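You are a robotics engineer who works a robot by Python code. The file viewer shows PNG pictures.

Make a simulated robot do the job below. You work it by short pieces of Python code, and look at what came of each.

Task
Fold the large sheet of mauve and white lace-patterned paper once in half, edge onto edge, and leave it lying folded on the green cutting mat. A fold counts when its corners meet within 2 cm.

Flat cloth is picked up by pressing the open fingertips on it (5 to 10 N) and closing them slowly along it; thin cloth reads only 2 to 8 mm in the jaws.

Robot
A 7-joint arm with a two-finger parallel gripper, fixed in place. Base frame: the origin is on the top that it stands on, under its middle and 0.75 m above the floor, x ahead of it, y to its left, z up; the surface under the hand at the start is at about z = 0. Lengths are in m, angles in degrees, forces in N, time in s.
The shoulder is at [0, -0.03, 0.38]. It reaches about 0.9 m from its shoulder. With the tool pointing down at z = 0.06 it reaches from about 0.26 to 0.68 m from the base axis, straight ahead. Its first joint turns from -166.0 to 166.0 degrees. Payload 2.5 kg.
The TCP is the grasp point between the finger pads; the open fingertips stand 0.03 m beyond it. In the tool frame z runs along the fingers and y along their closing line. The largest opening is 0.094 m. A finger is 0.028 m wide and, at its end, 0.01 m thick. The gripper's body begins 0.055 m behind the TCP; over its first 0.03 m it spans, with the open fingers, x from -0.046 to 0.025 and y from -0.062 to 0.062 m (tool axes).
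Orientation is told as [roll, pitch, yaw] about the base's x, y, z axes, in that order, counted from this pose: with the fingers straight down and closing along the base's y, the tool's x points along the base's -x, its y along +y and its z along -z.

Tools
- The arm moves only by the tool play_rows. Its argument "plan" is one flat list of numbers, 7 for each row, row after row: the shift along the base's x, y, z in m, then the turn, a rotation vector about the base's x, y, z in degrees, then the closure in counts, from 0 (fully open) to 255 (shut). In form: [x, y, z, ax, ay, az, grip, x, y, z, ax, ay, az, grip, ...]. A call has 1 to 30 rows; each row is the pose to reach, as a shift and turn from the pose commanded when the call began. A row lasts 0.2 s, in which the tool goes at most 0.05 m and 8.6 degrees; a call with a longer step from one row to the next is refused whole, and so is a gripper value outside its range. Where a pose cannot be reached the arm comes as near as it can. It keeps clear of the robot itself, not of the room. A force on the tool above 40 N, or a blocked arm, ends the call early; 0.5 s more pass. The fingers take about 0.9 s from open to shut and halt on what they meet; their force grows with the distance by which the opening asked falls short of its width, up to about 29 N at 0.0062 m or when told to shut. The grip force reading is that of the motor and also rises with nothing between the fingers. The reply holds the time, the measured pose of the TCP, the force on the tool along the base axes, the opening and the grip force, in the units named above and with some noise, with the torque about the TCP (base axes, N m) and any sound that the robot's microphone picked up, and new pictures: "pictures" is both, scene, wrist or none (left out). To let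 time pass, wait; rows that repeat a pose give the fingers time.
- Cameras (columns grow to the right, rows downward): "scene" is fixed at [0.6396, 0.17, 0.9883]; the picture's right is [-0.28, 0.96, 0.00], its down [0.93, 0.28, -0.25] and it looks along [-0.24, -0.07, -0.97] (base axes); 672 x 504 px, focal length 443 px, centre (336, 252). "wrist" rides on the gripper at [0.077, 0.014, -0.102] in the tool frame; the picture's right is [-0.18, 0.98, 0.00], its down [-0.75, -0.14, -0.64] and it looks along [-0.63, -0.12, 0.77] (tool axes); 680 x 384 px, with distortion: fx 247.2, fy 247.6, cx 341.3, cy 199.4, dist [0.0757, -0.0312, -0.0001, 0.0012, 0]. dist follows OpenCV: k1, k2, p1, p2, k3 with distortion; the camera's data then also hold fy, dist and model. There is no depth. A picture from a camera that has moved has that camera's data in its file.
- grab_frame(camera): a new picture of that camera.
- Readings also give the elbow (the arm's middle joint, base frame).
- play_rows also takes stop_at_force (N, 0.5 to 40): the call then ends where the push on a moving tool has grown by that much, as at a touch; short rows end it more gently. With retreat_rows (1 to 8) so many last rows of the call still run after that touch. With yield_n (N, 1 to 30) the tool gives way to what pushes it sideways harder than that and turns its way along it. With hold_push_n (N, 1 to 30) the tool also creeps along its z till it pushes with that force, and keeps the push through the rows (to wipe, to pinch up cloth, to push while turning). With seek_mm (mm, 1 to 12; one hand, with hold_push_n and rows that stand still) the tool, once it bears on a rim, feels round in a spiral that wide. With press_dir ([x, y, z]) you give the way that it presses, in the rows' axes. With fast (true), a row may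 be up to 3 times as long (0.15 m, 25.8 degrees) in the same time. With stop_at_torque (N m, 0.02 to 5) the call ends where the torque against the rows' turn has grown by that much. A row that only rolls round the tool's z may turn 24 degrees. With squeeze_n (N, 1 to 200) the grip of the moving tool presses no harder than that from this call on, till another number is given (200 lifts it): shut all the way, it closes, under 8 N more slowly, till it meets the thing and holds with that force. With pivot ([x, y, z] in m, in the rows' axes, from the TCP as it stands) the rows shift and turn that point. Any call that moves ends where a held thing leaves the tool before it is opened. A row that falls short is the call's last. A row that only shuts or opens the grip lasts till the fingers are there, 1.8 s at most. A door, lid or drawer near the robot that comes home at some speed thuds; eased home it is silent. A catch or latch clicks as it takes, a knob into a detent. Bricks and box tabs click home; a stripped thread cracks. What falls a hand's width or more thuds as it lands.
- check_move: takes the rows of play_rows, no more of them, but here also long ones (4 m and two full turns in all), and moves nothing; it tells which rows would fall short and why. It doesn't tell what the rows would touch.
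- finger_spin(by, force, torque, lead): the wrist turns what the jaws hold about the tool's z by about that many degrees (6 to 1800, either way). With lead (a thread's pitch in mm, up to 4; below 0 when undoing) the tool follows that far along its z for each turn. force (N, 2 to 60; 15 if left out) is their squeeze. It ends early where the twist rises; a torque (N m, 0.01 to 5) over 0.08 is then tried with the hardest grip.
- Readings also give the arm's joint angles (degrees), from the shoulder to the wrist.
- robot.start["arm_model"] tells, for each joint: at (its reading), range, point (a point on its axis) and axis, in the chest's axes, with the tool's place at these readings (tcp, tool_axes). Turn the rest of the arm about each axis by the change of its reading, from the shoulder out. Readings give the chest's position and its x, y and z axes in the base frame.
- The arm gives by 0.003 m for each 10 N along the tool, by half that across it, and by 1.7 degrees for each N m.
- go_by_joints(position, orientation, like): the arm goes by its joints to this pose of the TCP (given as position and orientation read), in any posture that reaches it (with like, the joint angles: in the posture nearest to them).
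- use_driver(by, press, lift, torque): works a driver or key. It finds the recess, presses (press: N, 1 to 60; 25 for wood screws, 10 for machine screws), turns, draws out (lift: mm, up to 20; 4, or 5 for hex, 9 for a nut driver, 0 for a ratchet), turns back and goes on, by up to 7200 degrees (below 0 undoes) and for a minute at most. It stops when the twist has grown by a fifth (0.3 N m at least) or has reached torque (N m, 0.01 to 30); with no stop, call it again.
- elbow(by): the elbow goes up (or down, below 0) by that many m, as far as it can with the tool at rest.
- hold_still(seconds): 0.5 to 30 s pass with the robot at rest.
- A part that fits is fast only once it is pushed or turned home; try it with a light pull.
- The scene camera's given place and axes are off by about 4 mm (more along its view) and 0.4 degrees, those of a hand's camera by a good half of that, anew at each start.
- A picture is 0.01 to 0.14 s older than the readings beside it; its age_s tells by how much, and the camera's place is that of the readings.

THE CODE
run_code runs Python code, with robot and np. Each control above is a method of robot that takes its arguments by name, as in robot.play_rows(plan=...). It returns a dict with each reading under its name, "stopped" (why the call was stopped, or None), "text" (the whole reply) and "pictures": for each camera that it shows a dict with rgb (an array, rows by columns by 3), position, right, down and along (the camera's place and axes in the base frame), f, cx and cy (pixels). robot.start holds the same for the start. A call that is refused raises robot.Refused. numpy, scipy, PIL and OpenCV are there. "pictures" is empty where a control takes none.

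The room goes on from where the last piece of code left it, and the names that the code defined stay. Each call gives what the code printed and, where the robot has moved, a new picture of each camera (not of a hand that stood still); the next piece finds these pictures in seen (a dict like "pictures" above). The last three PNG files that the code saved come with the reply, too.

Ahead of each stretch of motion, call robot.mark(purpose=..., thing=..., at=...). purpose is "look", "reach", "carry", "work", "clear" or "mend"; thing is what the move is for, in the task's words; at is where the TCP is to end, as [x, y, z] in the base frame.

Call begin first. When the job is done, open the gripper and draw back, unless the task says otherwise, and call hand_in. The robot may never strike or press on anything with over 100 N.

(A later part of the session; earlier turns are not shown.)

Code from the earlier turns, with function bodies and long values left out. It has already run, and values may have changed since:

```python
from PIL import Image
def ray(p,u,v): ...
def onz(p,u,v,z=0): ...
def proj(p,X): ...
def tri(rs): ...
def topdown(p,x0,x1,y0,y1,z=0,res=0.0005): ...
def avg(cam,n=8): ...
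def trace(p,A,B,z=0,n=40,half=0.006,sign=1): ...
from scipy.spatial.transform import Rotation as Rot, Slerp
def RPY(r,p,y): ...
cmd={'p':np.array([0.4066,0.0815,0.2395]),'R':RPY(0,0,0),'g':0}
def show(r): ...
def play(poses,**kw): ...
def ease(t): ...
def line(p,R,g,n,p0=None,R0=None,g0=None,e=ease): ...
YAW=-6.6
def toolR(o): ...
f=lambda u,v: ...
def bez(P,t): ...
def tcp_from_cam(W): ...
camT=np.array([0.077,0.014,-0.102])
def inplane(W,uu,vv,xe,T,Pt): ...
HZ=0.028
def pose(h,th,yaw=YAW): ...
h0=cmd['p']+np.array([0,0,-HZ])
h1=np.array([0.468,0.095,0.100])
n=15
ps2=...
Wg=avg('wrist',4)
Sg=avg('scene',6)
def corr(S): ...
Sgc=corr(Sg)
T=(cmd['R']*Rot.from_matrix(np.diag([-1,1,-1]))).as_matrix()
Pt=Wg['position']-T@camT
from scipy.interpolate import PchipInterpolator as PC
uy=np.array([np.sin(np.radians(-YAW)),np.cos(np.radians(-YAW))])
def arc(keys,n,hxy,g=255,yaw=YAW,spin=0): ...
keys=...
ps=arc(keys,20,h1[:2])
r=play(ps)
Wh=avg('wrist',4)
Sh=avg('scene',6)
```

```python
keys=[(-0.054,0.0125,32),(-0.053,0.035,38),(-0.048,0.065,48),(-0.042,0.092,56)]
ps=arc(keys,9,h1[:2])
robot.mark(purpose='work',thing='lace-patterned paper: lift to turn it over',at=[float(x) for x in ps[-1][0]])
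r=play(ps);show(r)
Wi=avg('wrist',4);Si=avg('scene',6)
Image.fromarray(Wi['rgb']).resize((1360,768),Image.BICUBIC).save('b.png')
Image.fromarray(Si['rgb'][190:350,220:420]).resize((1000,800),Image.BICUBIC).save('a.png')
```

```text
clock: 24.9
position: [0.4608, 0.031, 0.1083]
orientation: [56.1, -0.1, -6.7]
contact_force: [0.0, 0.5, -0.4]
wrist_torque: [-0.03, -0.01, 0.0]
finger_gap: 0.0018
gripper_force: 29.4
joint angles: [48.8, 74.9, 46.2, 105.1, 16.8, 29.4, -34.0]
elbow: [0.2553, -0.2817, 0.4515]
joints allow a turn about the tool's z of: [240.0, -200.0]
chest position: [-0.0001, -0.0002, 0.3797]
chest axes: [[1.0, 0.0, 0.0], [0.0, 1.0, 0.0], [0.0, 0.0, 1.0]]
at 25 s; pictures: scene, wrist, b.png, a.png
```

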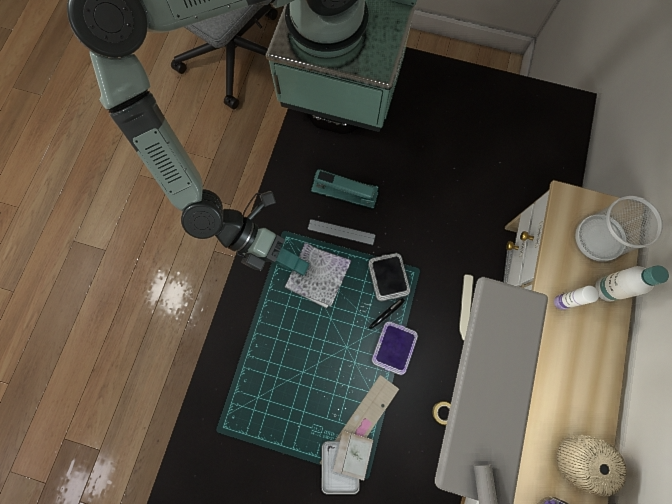

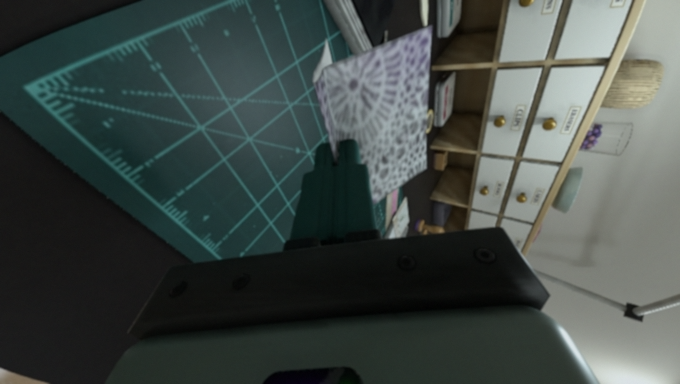

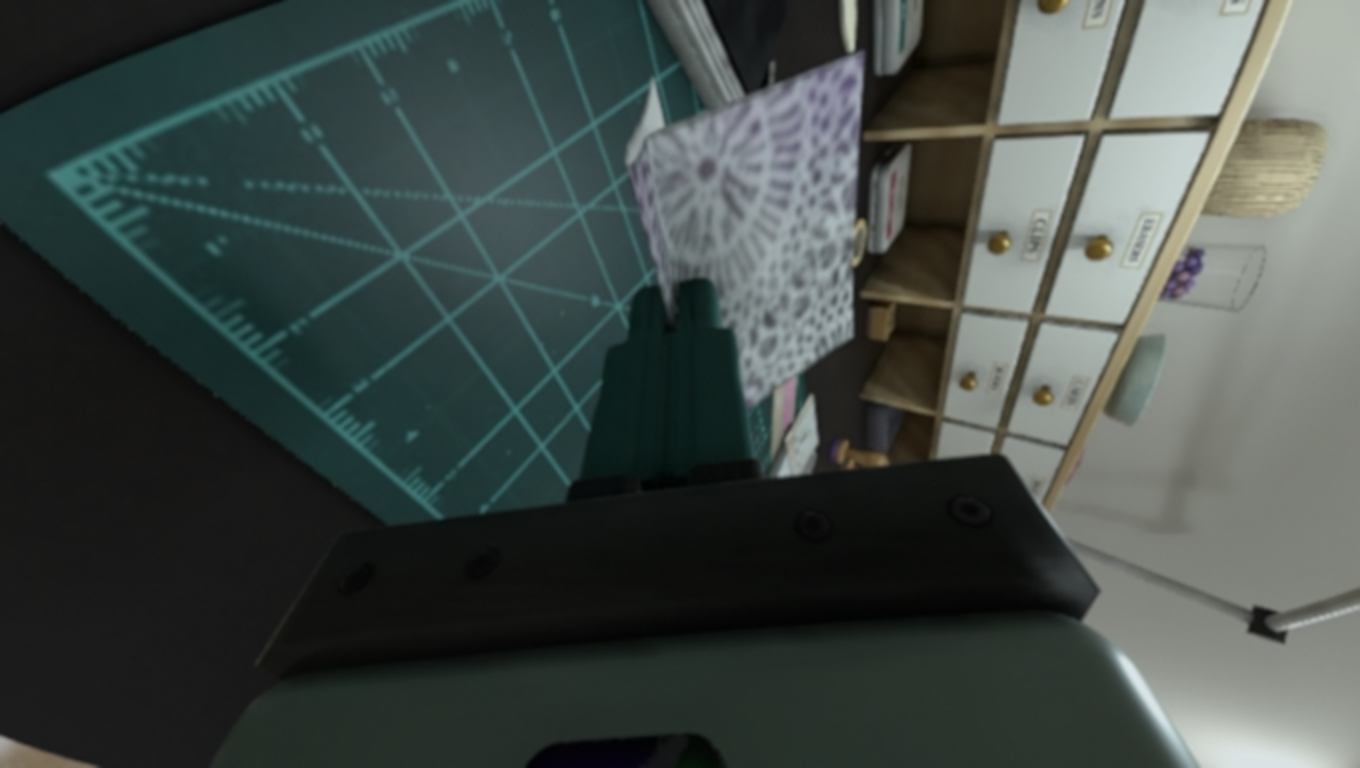

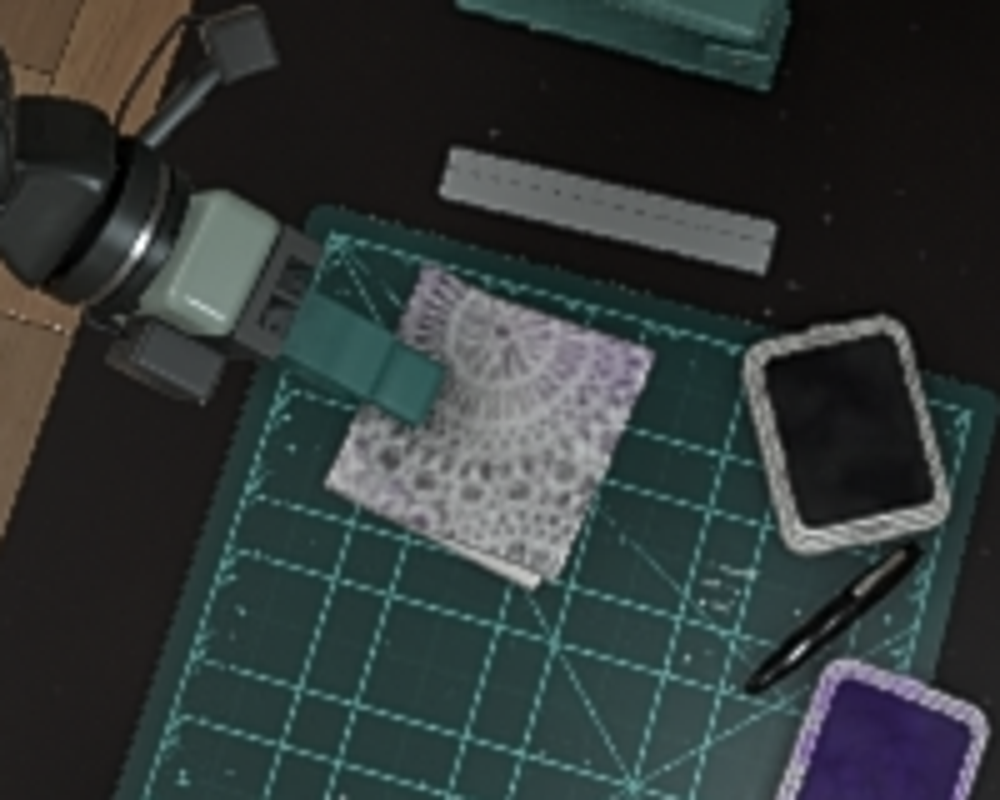

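```python
T=(cmd['R']*Rot.from_matrix(np.diag([-1,1,-1]))).as_matrix();Pt=Wi['position']-T@camT
o,d=ray(Wi,653/2-.25,78/2-.25);o=T.T@(o-Pt);d=T.T@d
for t in np.arange(0.19,0.235,0.005):
    X=o+t*d;print(X,'len',np.hypot(X[1],X[2]-0.028).round(4),'ang',np.degrees(np.arctan2(X[1],X[2]-0.028)).round(1))
o,d=ray(corr(Si),220+(534+.5)/5-.5,190+(590+.5)/5-.5);o=T.T@(o-Pt);d=T.T@d
for t in np.arange(0.92,0.98,0.01): print('far',o+t*d)
Image.fromarray(Wi['rgb'][20:180,280:400]).resize((840,1120),Image.BICUBIC).save('a.png')
Image.fromarray(Wh['rgb'][10:170,290:450]).resize((1120,1120),Image.BICUBIC).save('b.png')
```

```text
[0.0534 0.0003 0.086 ] len 0.058 ang 0.3
[ 0.0527 -0.0001  0.091 ] len 0.063 ang -0.1
[ 0.0521 -0.0005  0.0959] len 0.0679 ang -0.4
[ 0.0515 -0.0008  0.1009] len 0.0729 ang -0.7
[ 0.0509 -0.0012  0.1058] len 0.0778 ang -0.9
[ 0.0502 -0.0016  0.1108] len 0.0828 ang -1.1
[ 0.0496 -0.0019  0.1157] len 0.0877 ang -1.3
[ 0.049  -0.0023  0.1207] len 0.0927 ang -1.4
[ 0.0484 -0.0026  0.1256] len 0.0976 ang -1.5
far [-0.0552  0.027   0.0969]
far [-0.0541  0.0184  0.1019]
far [-0.053   0.0098  0.1068]
far [-0.052   0.0012  0.1118]
far [-0.0509 -0.0074  0.1168]
far [-0.0498 -0.016   0.1218]
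at 25 s; pictures: a.png, b.png
```

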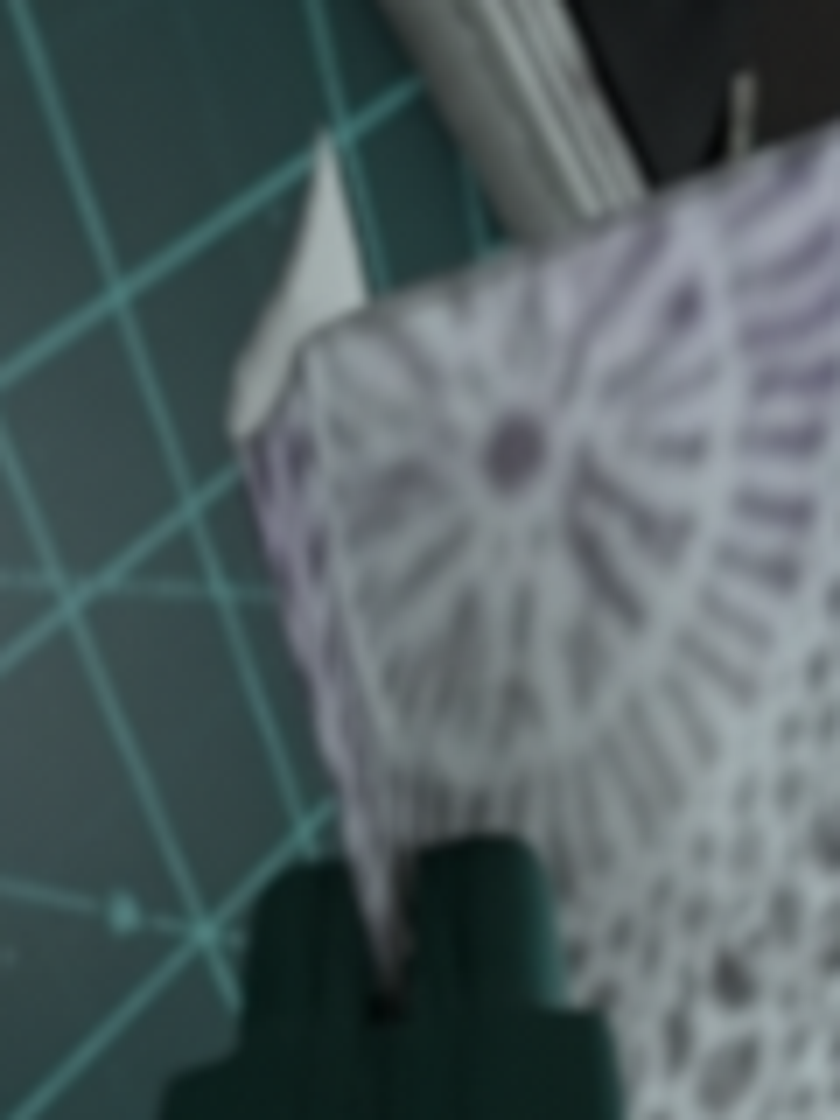

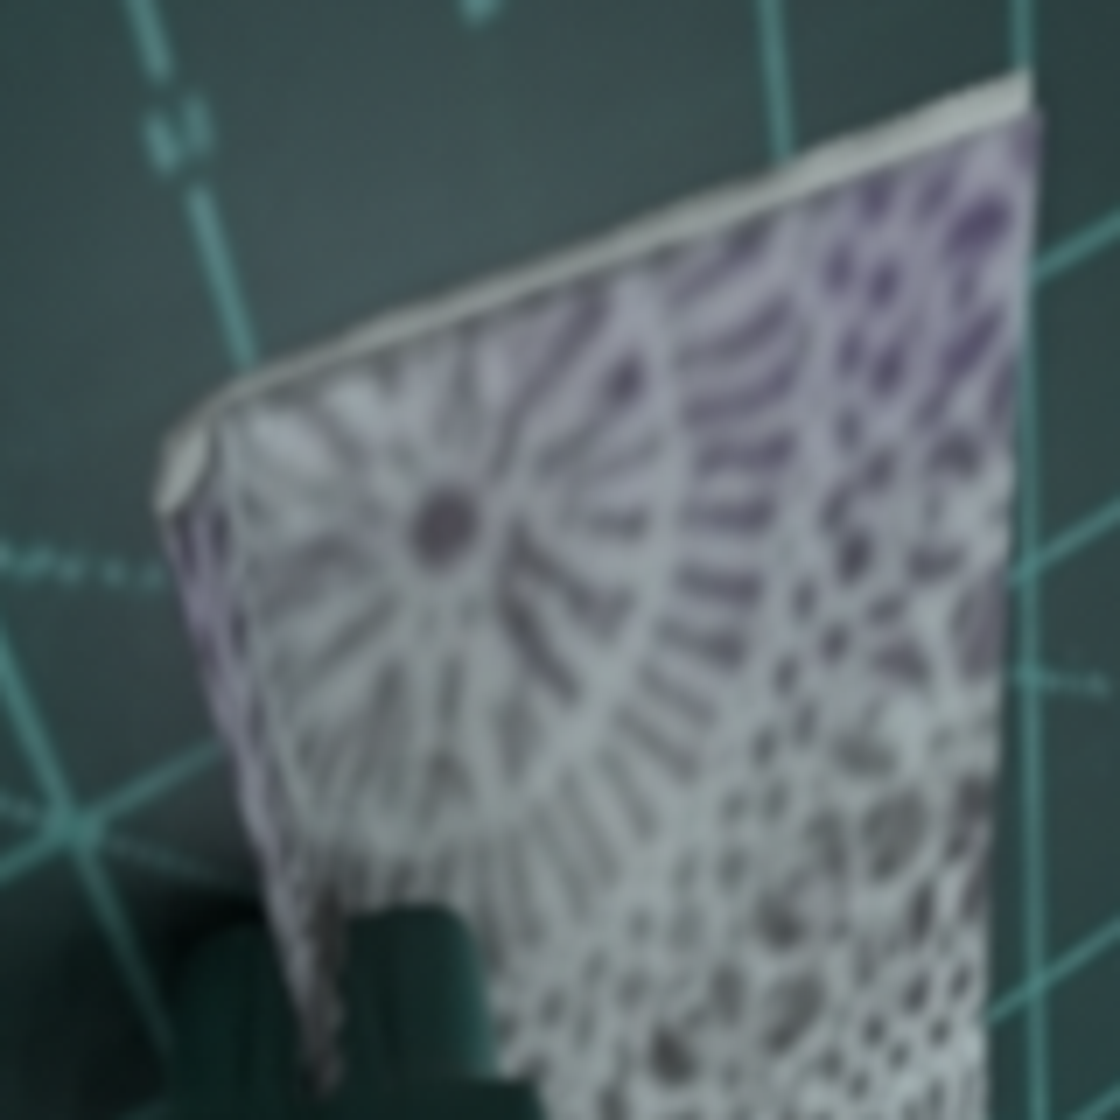

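```python
def trap(n,ramp=4):
    v=np.minimum(1,np.minimum(np.arange(1,n+1),np.arange(n,0,-1))/ramp);return np.cumsum(v)/v.sum()
ts=trap(26)
fz=PC([0,0.25,0.7,1],[0.092,0.118,0.120,0.100]);ps=[]
for t in ts:
    d=-0.042*(1-ease(t));th=56+19*ease(t)
    p,R=pose([*(h1[:2]+d*uy),float(fz(t))],th)
    ps.append((p,R*RPY(0,0,-180*t),255))
M=Rot.from_matrix(np.diag([-1,1,-1]))
pts=np.array([[sx*0.052,0.068,0.082] for sx in(-1,1)]+[[sx*0.052,0,0.113] for sx in(-1,1)])
print('lowest corner',min(((R*M).apply(pts)+p)[:,2].min() for p,R,_ in ps))
print(play(ps,check=True)['text'])
robot.mark(purpose='work',thing='lace-patterned paper: turn it over',at=[float(x) for x in ps[-1][0]])
r=play(ps);show(r)
keys=[(0,0.100,75),(-0.002,0.086,75),(-0.010,0.077,74),(-0.024,0.065,70),(-0.038,0.049,61),(-0.048,0.032,50),(-0.053,0.019,39),(-0.054,0.0125,32)]
ps=arc(keys,20,h1[:2],spin=-180)
chk=play(ps,check=True)['text'];print(chk)
Wj=r['pictures'].get('wrist') or avg('wrist',1)
Image.fromarray(Wj['rgb']).save('c.png')
if r['stopped'] is None and 'every row' in chk and np.linalg.norm(np.array(r['position'])-cmd['p'])<0.004:
    robot.mark(purpose='work',thing='lace-patterned paper: bend the second half straight and lay the sheet on the mat',at=[float(x) for x in ps[-1][0]])
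    r=play(ps);show(r)
Wk=avg('wrist',4);Sk=avg('scene',6)
Image.fromarray(Wk['rgb']).resize((1360,768),Image.BICUBIC).save('b.png')
Image.fromarray(Sk['rgb'][190:350,220:420]).resize((1000,800),Image.BICUBIC).save('a.png')
```

```text
lowest corner 0.01715754589424523
every row is in reach
clock: 30.4
position: [0.463, 0.0678, 0.1057]
orientation: [-75.0, 0.1, 173.1]
contact_force: [0.0, 0.2, -0.4]
wrist_torque: [0.02, -0.01, -0.01]
finger_gap: 0.0018
gripper_force: 29.4
joint angles: [29.3, 72.8, 21.0, 99.7, 66.0, 59.0, 106.0]
elbow: [0.3208, -0.197, 0.4528]
joints allow a turn about the tool's z of: [70.0, -360.0]
chest position: [-0.0001, -0.0002, 0.3797]
chest axes: [[1.0, 0.0, 0.0], [0.0, 1.0, 0.0], [0.0, 0.0, 1.0]]
every row is in reach
clock: 34.6
position: [0.4601, 0.0265, 0.0375]
orientation: [-32.2, -0.2, 173.4]
contact_force: [-0.8, -0.1, 0.7]
wrist_torque: [0.04, 0.0, -0.03]
finger_gap: 0.0019
gripper_force: 29.6
joint angles: [11.4, 62.4, 6.0, 104.8, 64.2, 30.1, 117.0]
elbow: [0.3334, -0.0951, 0.5182]
joints allow a turn about the tool's z of: [60.0, -360.0]
chest position: [-0.0001, -0.0002, 0.3797]
chest axes: [[1.0, 0.0, 0.0], [0.0, 1.0, 0.0], [0.0, 0.0, 1.0]]
at 35 s; pictures: scene, wrist, c.png, b.png, a.png
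```

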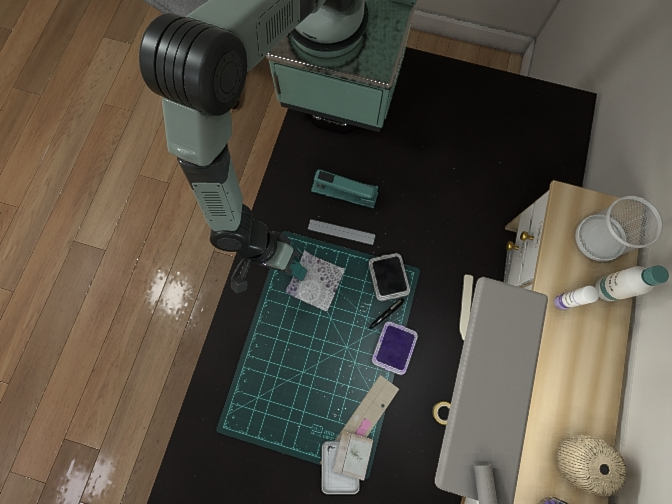

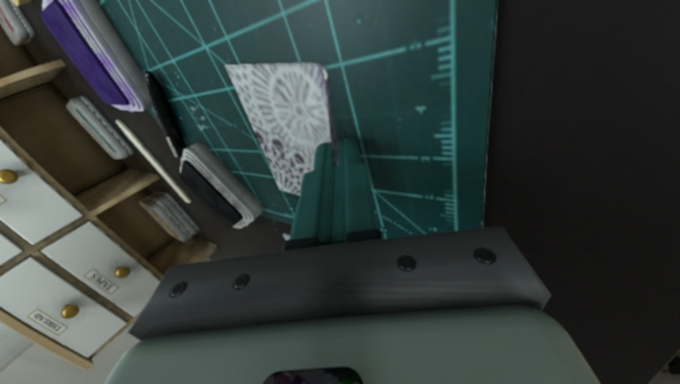

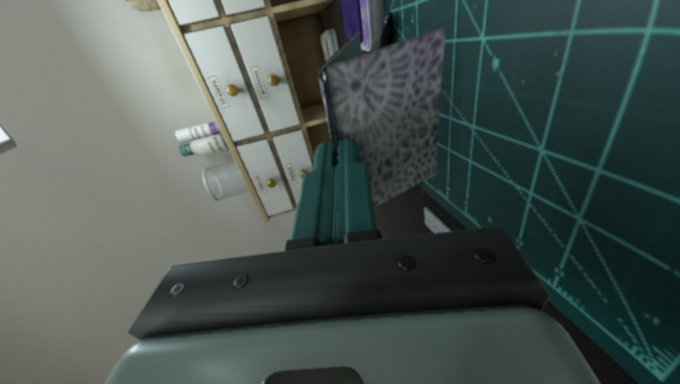

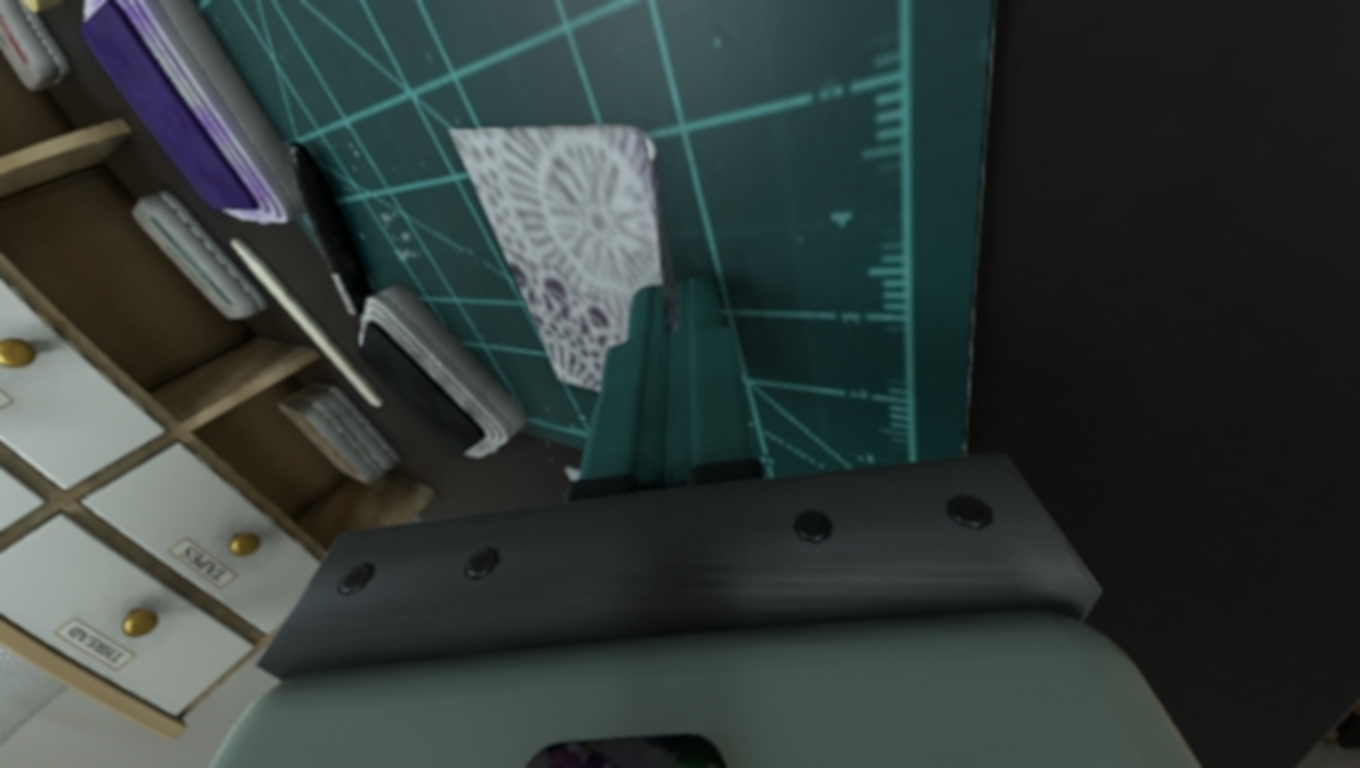

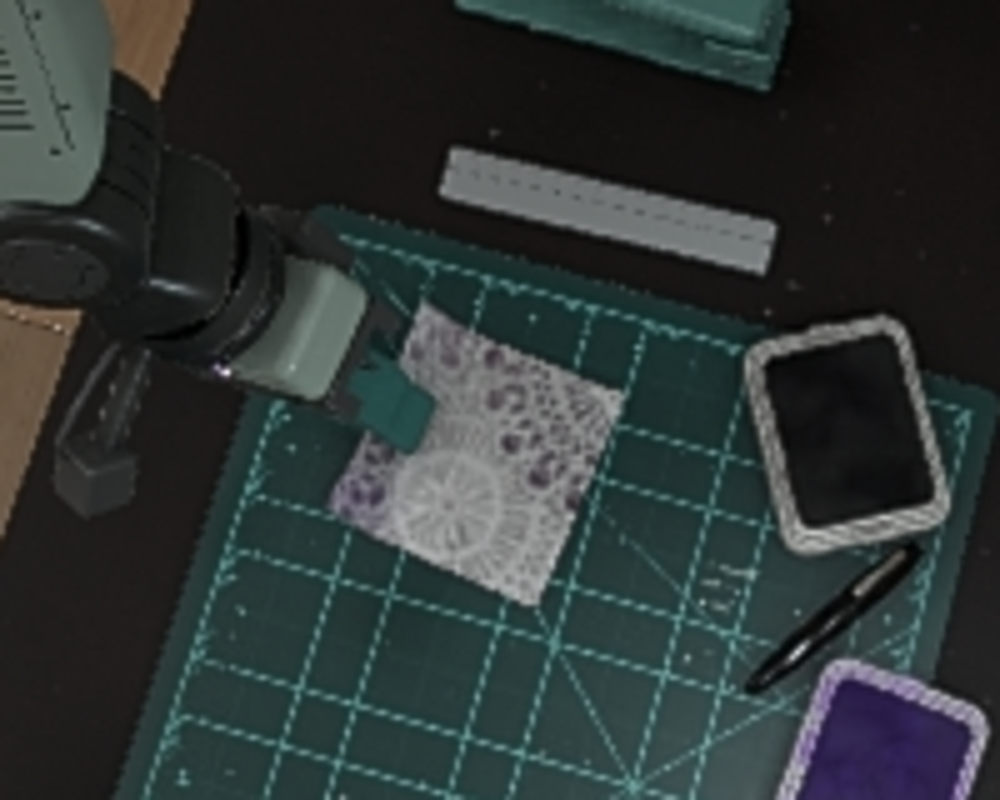

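```python
def hpose(d,z,th,gap,back=0,dx=0):
    R=RPY(0,0,YAW)*RPY(th,0,0)
    up=R.apply([0,1,0]);zd=R.apply([0,0,-1]);xd=R.apply([1,0,0])
    h=np.array([*(h1[:2]+d*uy),z])
    p=h-(HZ+back)*zd+up*max(gap-0.0018,0)/2+dx*xd
    return p,R*RPY(0,0,-180),float(np.clip(255*(1-gap/0.0941),0,255))
ps=[hpose(-0.054,0.0125+0.0035*ease(i/6),32+23*ease(i/6),0) for i in range(1,7)]
ps+=[hpose(-0.054,0.016,55,g) for g in(0.006,0.010,0.014,0.018,0.022)]
robot.mark(purpose='clear',thing='lace-patterned paper: ease off the fold',at=[float(x) for x in ps[-1][0]])
r=play(ps);show(r)
Wl=avg('wrist',4);Sl=avg('scene',6)
Image.fromarray(Wl['rgb']).resize((1360,768),Image.BICUBIC).save('b.png')
Image.fromarray(Sl['rgb'][190:350,220:420]).resize((1000,800),Image.BICUBIC).save('a.png')
```

```text
clock: 37.0
position: [0.4605, 0.0251, 0.0396]
orientation: [-55.1, -0.1, 173.4]
contact_force: [-0.3, -0.3, 0.1]
wrist_torque: [0.01, -0.01, 0.0]
finger_gap: 0.0217
gripper_force: 0.1
joint angles: [25.2, 71.5, 13.7, 98.8, 63.0, 46.5, 108.2]
elbow: [0.3297, -0.1758, 0.4586]
joints allow a turn about the tool's z of: [70.0, -360.0]
chest position: [-0.0001, -0.0002, 0.3797]
chest axes: [[1.0, 0.0, 0.0], [0.0, 1.0, 0.0], [0.0, 0.0, 1.0]]
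at 37 s; pictures: scene, wrist, b.png, a.png
```

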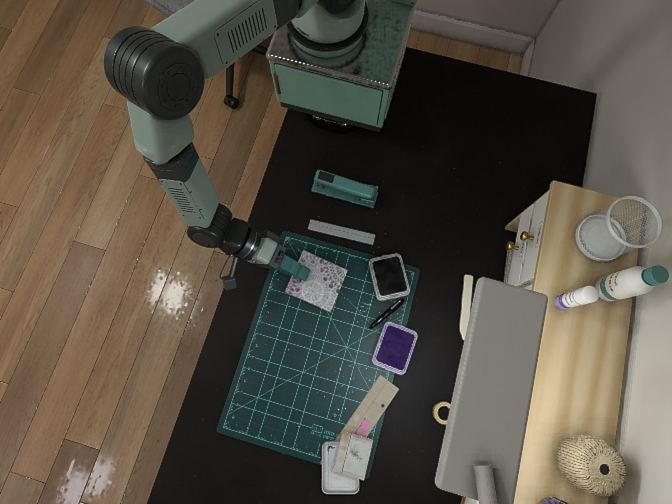

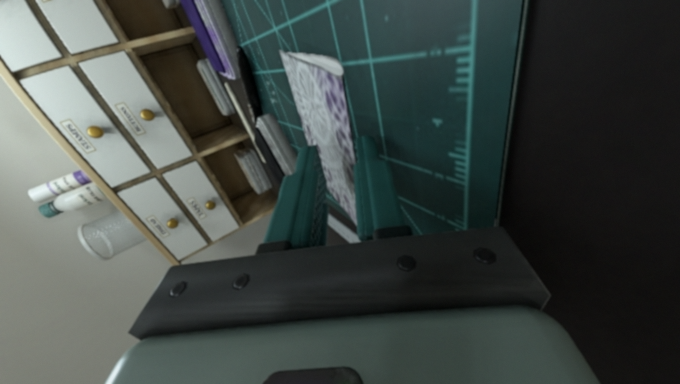

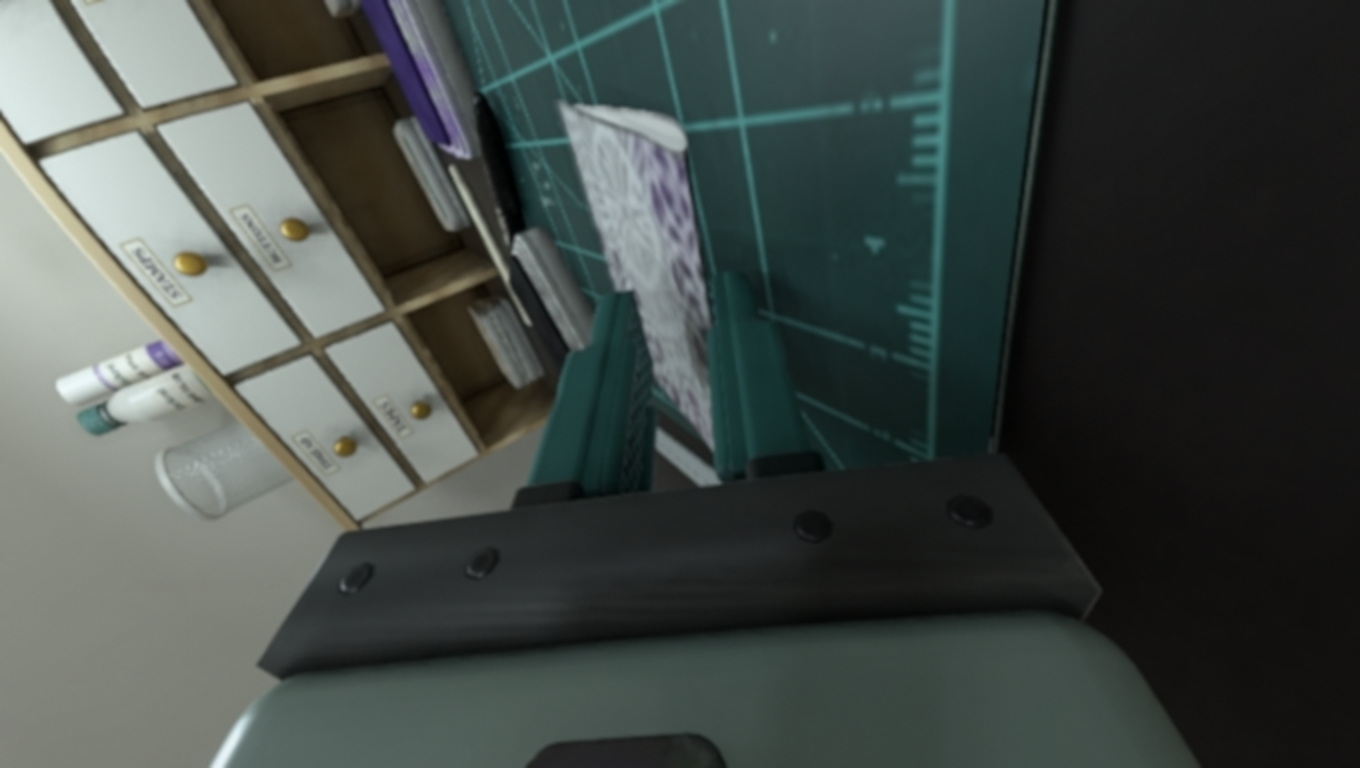

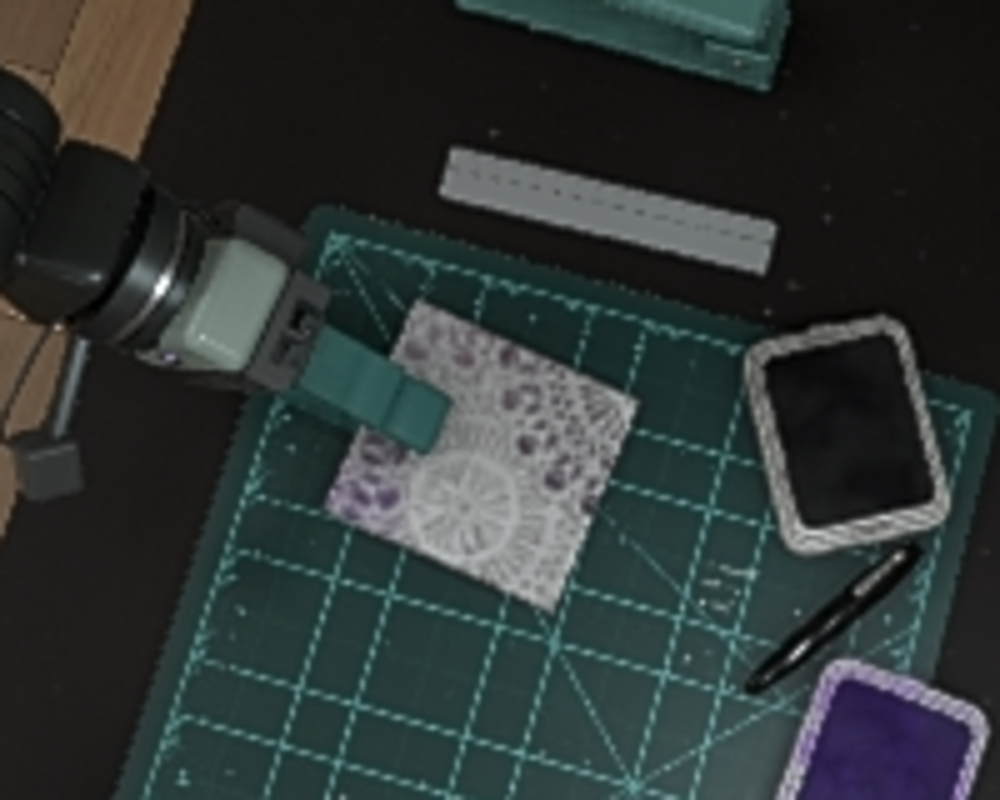

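```python
n=10
ps=[hpose(-0.054-0.045*ease(i/n),0.016-0.001*ease(i/n),55-10*ease(i/n),0.022+0.028*min(1,i/7)) for i in range(1,n+1)]
robot.mark(purpose='clear',thing='lace-patterned paper',at=[float(x) for x in ps[-1][0]])
r=play(ps);show(r)
Wm=avg('wrist',6);Sm=avg('scene',8)
Image.fromarray(Wm['rgb']).resize((1360,768),Image.BICUBIC).save('b.png')
Image.fromarray(Sm['rgb'][190:350,220:420]).resize((1000,800),Image.BICUBIC).save('a.png')
Image.fromarray(Wm['rgb'][20:220,230:400]).resize((1020,1200),Image.BICUBIC).save('c.png')
```

```text
clock: 39.5
position: [0.457, -0.0058, 0.0527]
orientation: [-45.2, 0.3, 173.3]
contact_force: [-0.5, 0.6, -0.2]
wrist_torque: [0.03, 0.02, 0.01]
finger_gap: 0.0497
gripper_force: 0.1
joint angles: [22.8, 65.0, 9.4, 102.7, 61.4, 41.7, 111.3]
elbow: [0.321, -0.1583, 0.5029]
joints allow a turn about the tool's z of: [60.0, -360.0]
chest position: [-0.0001, -0.0002, 0.3797]
chest axes: [[1.0, 0.0, 0.0], [0.0, 1.0, 0.0], [0.0, 0.0, 1.0]]
at 40 s; pictures: scene, wrist, b.png, a.png, c.png
```

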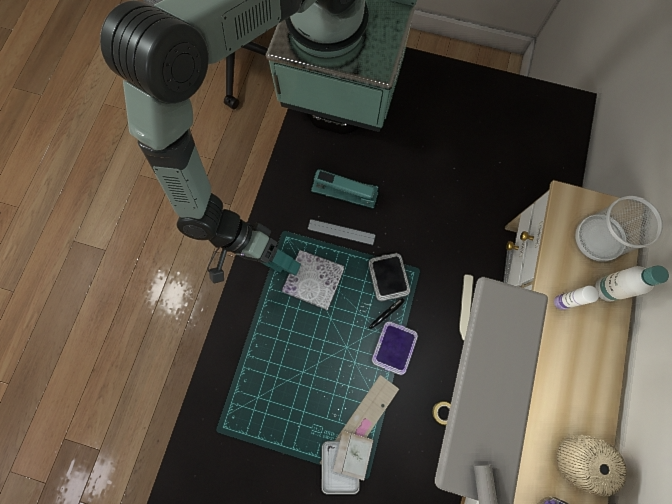

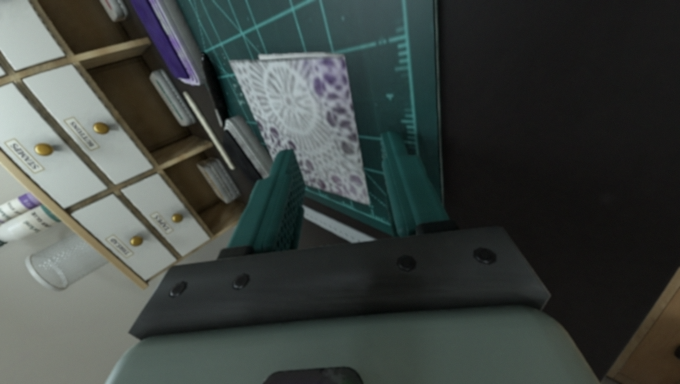

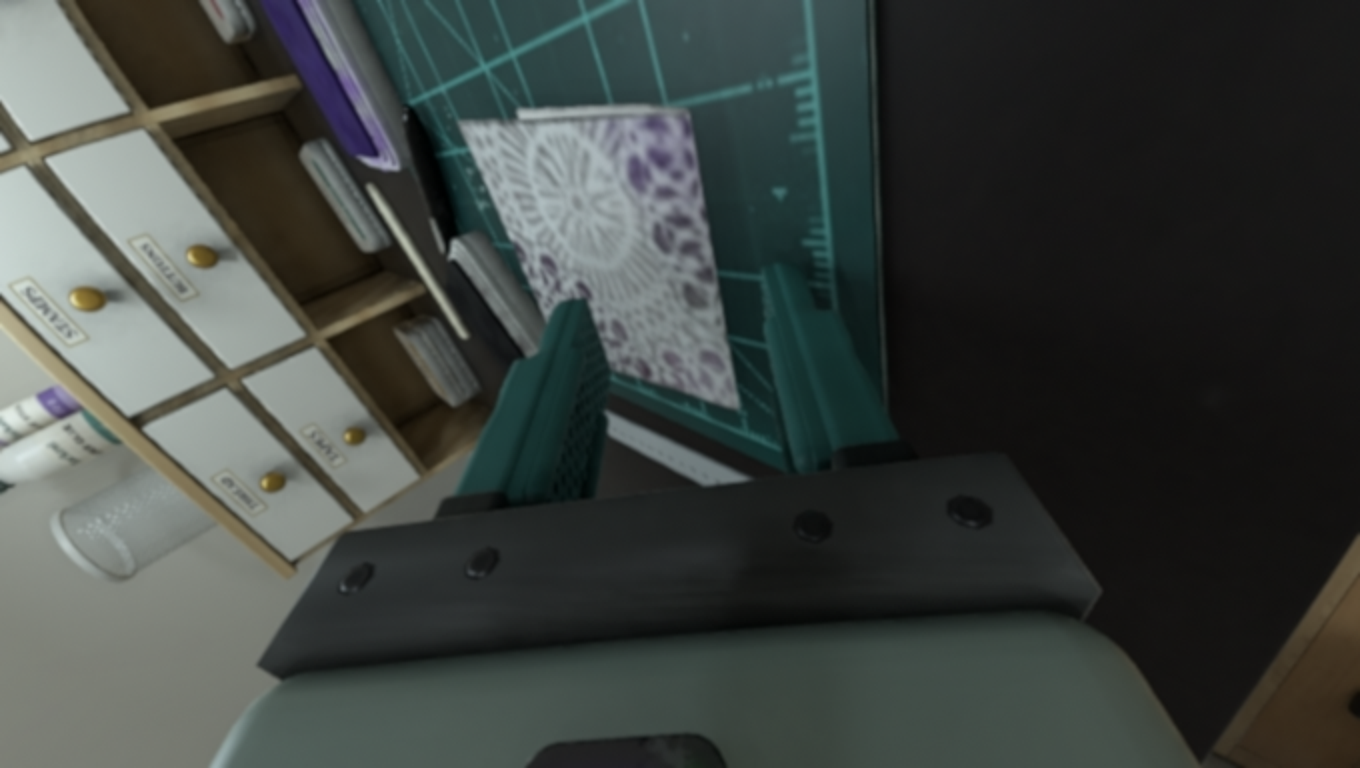

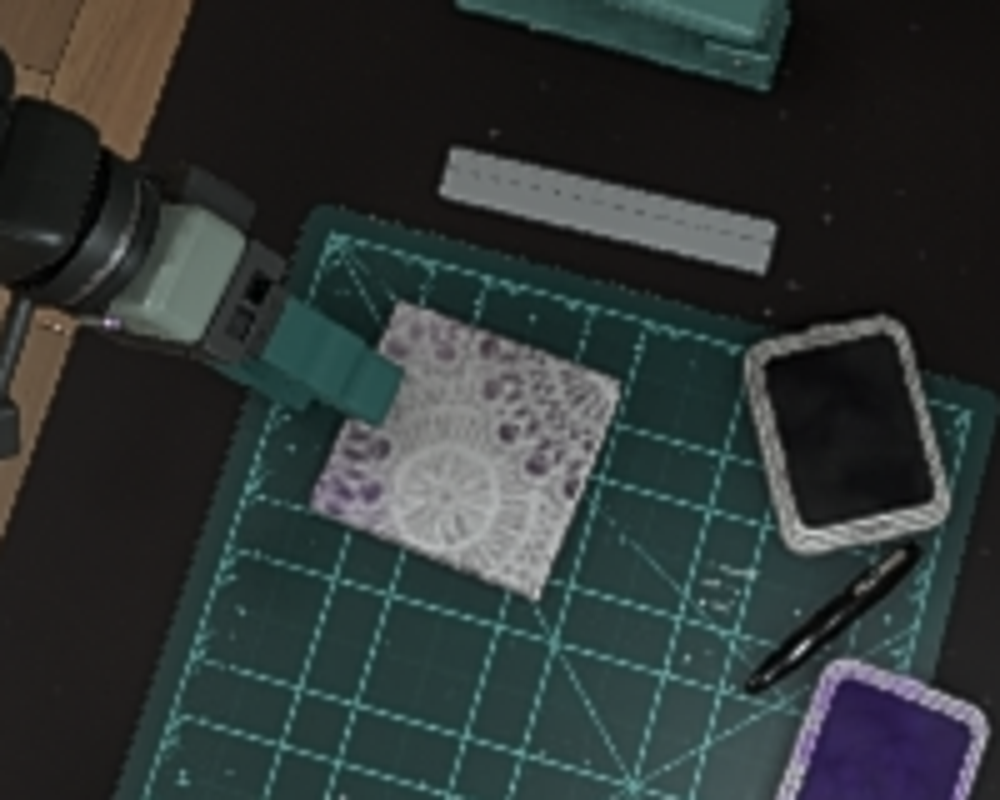

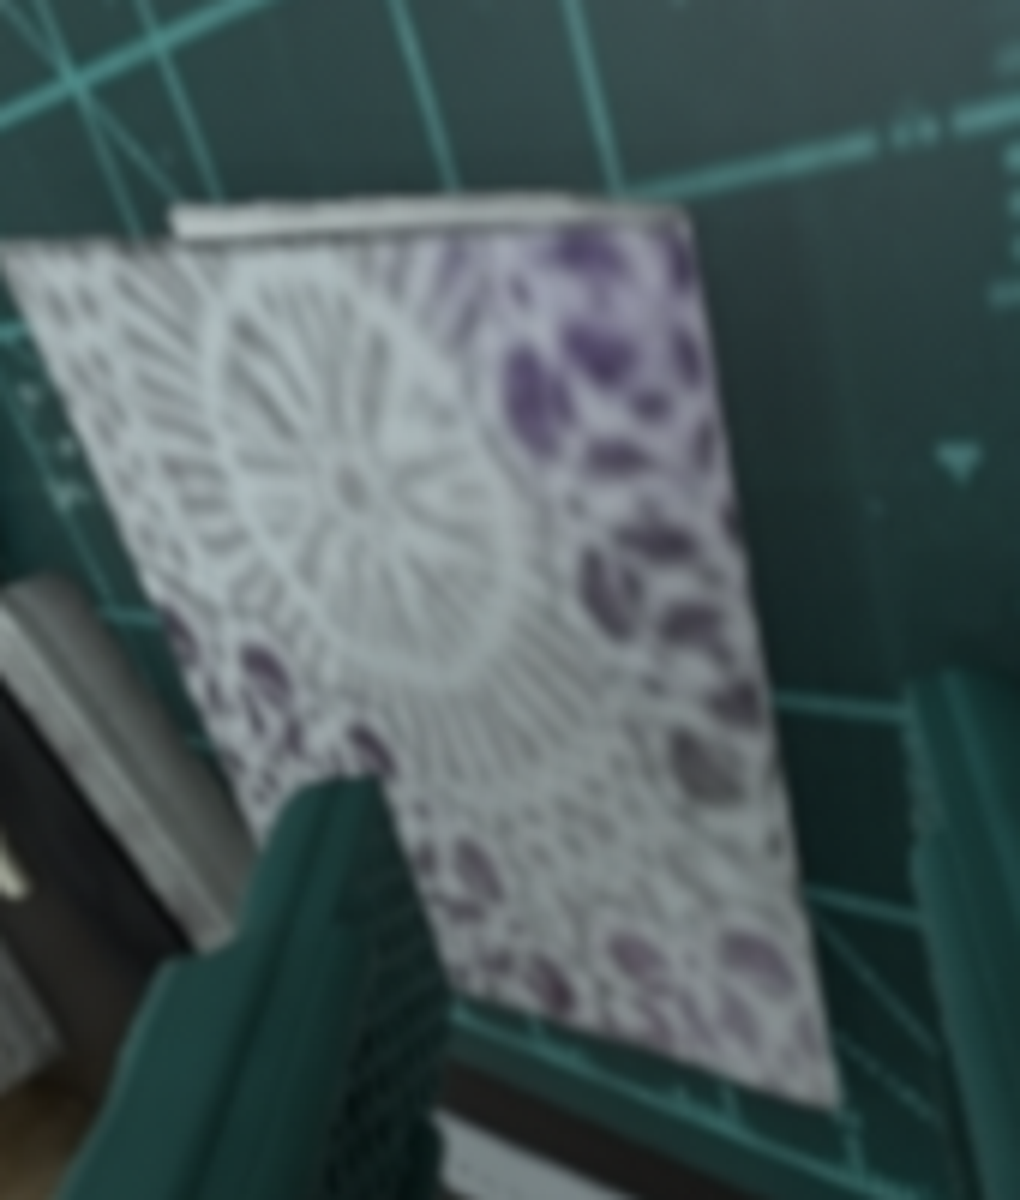

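```python
Smc=corr(Sm)
w6=lambda x,y:(230+(x+.5)/6-.5,20+(y+.5)/6-.5)
s5=lambda x,y:(220+(x+.5)/5-.5,190+(y+.5)/5-.5)
# cross-check of both cameras on mat features
for name,w_,s_ in[('top far corner',(458/2-.25,120/2-.25),s5(539,601)),('fold far',w6(690,210),s5(310,507)),('fold near',w6(842,1113),s5(396,299)),('dot',w6(352,487),s5(447,497))]:
    print(name,tri([ray(Wm,*w_),ray(Smc,*s_)]))
for z in(0.002,0.004,0.008):print('bottom corner',z,onz(Wm,*w6(170,206),z))
ux=np.array([uy[1],-uy[0],0])
def onplane(W,uv,P0,nrm):
    o,d=ray(W,*uv);return o+d*((np.array(P0)-o)@nrm)/(d@nrm)
B=onz(Wm,*w6(170,206),0.003)
for nm,pts_ in[('top',[(-5,243),(100,244),(200,243),(300,240),(400,236),(500,231),(600,224),(680,216)]),('bot',[(170,206),(300,204),(400,199),(500,196),(570,196),(630,203),(690,208)])]:
    print(nm,[tuple(np.round([(onplane(Wm,w6(*q),B,ux)[:2]-h1[:2])@uy,onplane(Wm,w6(*q),B,ux)[2]],4).tolist()) for q in pts_])
Image.fromarray(Wm['rgb'][40:85,220:360]).resize((1400,450),Image.BICUBIC).save('a.png')
Image.fromarray(Wl['rgb'][40:100,265:365]).resize((1200,720),Image.BICUBIC).save('b.png')
```

```text
top far corner (array([0.5238, 0.1211, 0.0278]), [np.float64(0.0019469117121616848), np.float64(0.0019469117121615578)])
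fold far (array([0.5111, 0.0107, 0.0135]), [np.float64(0.002023663483193007), np.float64(0.0020236634831930487)])
fold near (array([0.4108, 0.018 , 0.0158]), [np.float64(0.001133998635570148), np.float64(0.0011339986355700157)])
dot (array([0.4911, 0.0684, 0.0217]), [np.float64(0.001549389719174685), np.float64(0.0015493897191746848)])
bottom corner 0.002 [0.5196 0.1239 0.002 ]
bottom corner 0.004 [0.5196 0.12   0.004 ]
bottom corner 0.008 [0.5197 0.1121 0.008 ]
top [(0.05, 0.0211), (0.0216, 0.0196), (-0.0004, 0.0178), (-0.0188, 0.0156), (-0.0349, 0.0135), (-0.0491, 0.0114), (-0.0615, 0.0089), (-0.07, 0.0065)]
bot [(0.0327, 0.003), (0.0018, 0.0019), (-0.0167, -0.0), (-0.0344, -0.0009), (-0.0465, -0.0005), (-0.0586, 0.0022), (-0.0688, 0.004)]
at 40 s; pictures: a.png, b.png
```

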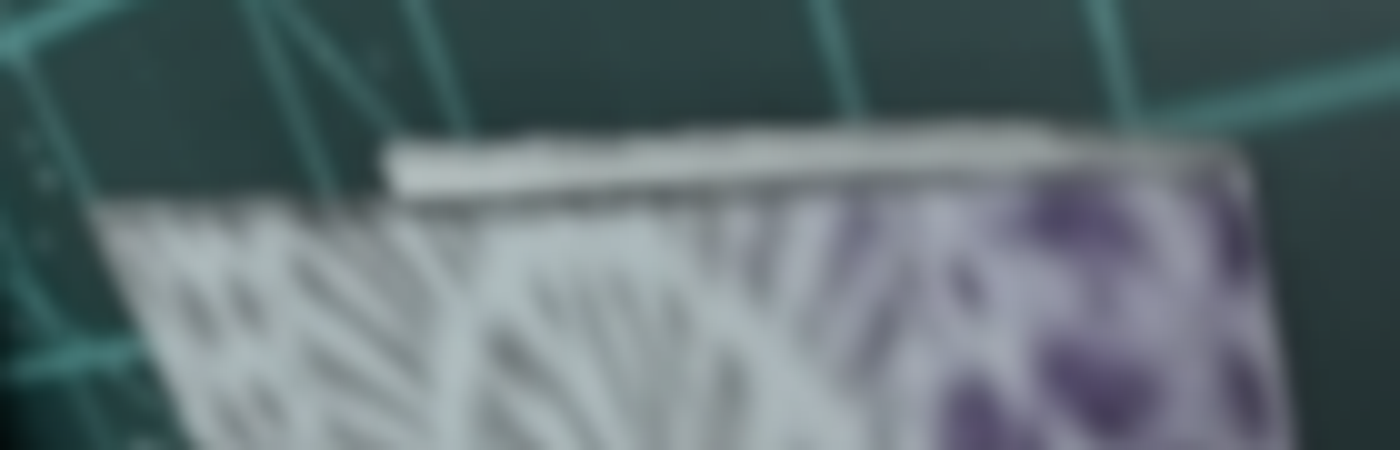

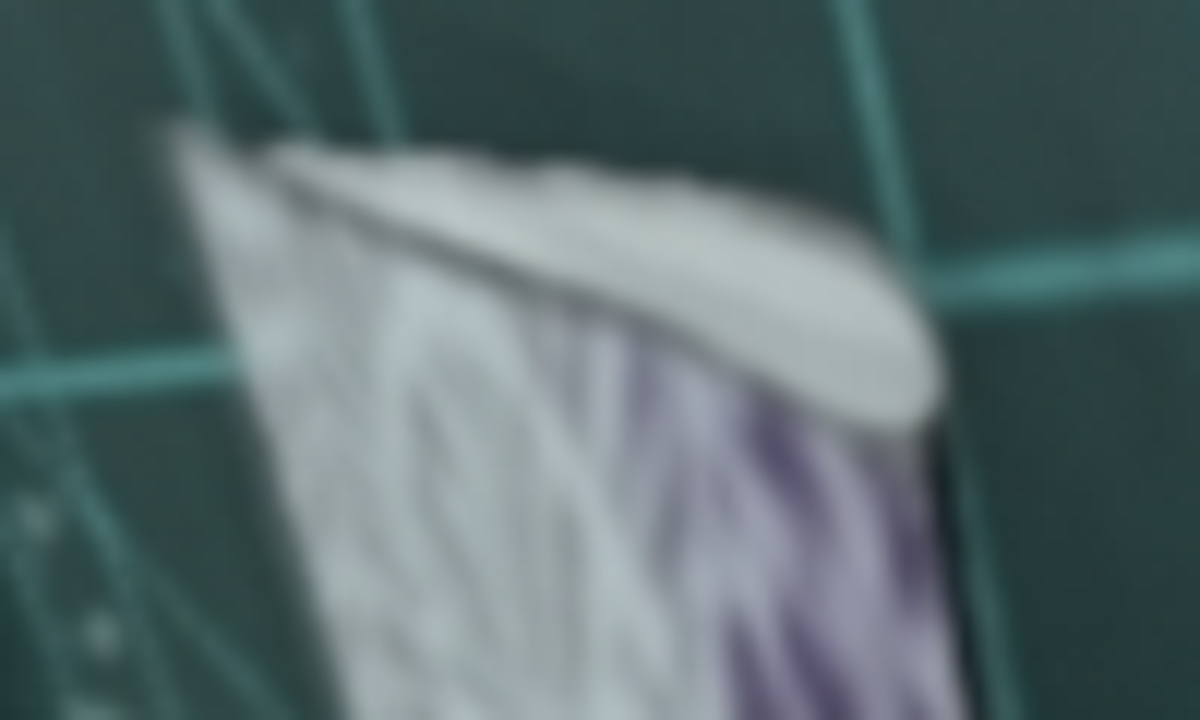

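```python
fa=onz(Smc,*s5(310,507),0.013);fb=onz(Smc,*s5(396,299),0.013);print(fa,fb,np.degrees(np.arctan2(*(fa-fb)[[1,0]])))
F=(fa+fb)[:2]/2
tgt=np.array([*(F+0.006*uy),0.064]);Rp=RPY(0,0,-96.0)
p0=cmd['p'].copy();Rs=cmd['R'];sl=Slerp([0,1],Rot.concatenate([Rs,Rp]));g0=cmd['g']
ps=[(bez([p0,p0+[0,-0.003,0.04],tgt+[0,-0.004,0.025],tgt],t),sl(t),g0+(228-g0)*ease(t)) for t in trap(16,4)]
for p,R,g in ps:
    gap=0.0941*(1-g/255)
    q=(R*M).apply([[sx*0.014,sy*(gap/2+e),0.03] for sx in(-1,1) for sy in(-1,1) for e in(0,0.01)])+p
    i=q[:,2].argmin();print(q[i].round(3),end=' ')
print(play(ps,check=True)['text'])
robot.mark(purpose='reach',thing='lace-patterned paper, its crease',at=[float(tgt[0]),float(tgt[1]),0.036])
r=play(ps);show(r)
Wn=avg('wrist',6)
Image.fromarray(Wn['rgb']).resize((1360,768),Image.BICUBIC).save('b.png')
Image.fromarray(topdown(Wn,0.37,0.57,-0.06,0.16,z=0.012,res=0.00025)).save('a.png')
```

```text
[0.513  0.0106 0.013 ] [0.4111 0.0182 0.013 ] -4.256376083388637
[ 0.443 -0.009  0.008] [ 0.444 -0.011  0.012] [ 0.446 -0.013  0.018] [ 0.449 -0.015  0.025] [ 0.452 -0.015  0.031] [ 0.455 -0.014  0.036] [ 0.458 -0.012  0.04 ] [ 0.461 -0.009  0.043] [ 0.463 -0.007  0.045] [ 0.465 -0.004  0.045] [ 0.468 -0.001  0.044] [0.47  0.001 0.043] [0.472 0.003 0.04 ] [0.474 0.004 0.037] [0.475 0.005 0.035] [0.456 0.007 0.034] every row is in reach
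clock: 43.3
position: [0.4618, 0.0204, 0.0635]
orientation: [-0.1, -0.1, -96.0]
contact_force: [-0.8, -0.7, 0.4]
wrist_torque: [-0.01, -0.02, 0.02]
finger_gap: 0.0105
gripper_force: 0.1
joint angles: [-11.9, 55.0, -7.2, 105.3, 16.5, 20.8, 88.3]
elbow: [0.3156, 0.0328, 0.5597]
joints allow a turn about the tool's z of: [120.0, -330.0]
chest position: [-0.0001, -0.0002, 0.3797]
chest axes: [[1.0, 0.0, 0.0], [0.0, 1.0, 0.0], [0.0, 0.0, 1.0]]
at 43 s; pictures: scene, wrist, b.png, a.png
```

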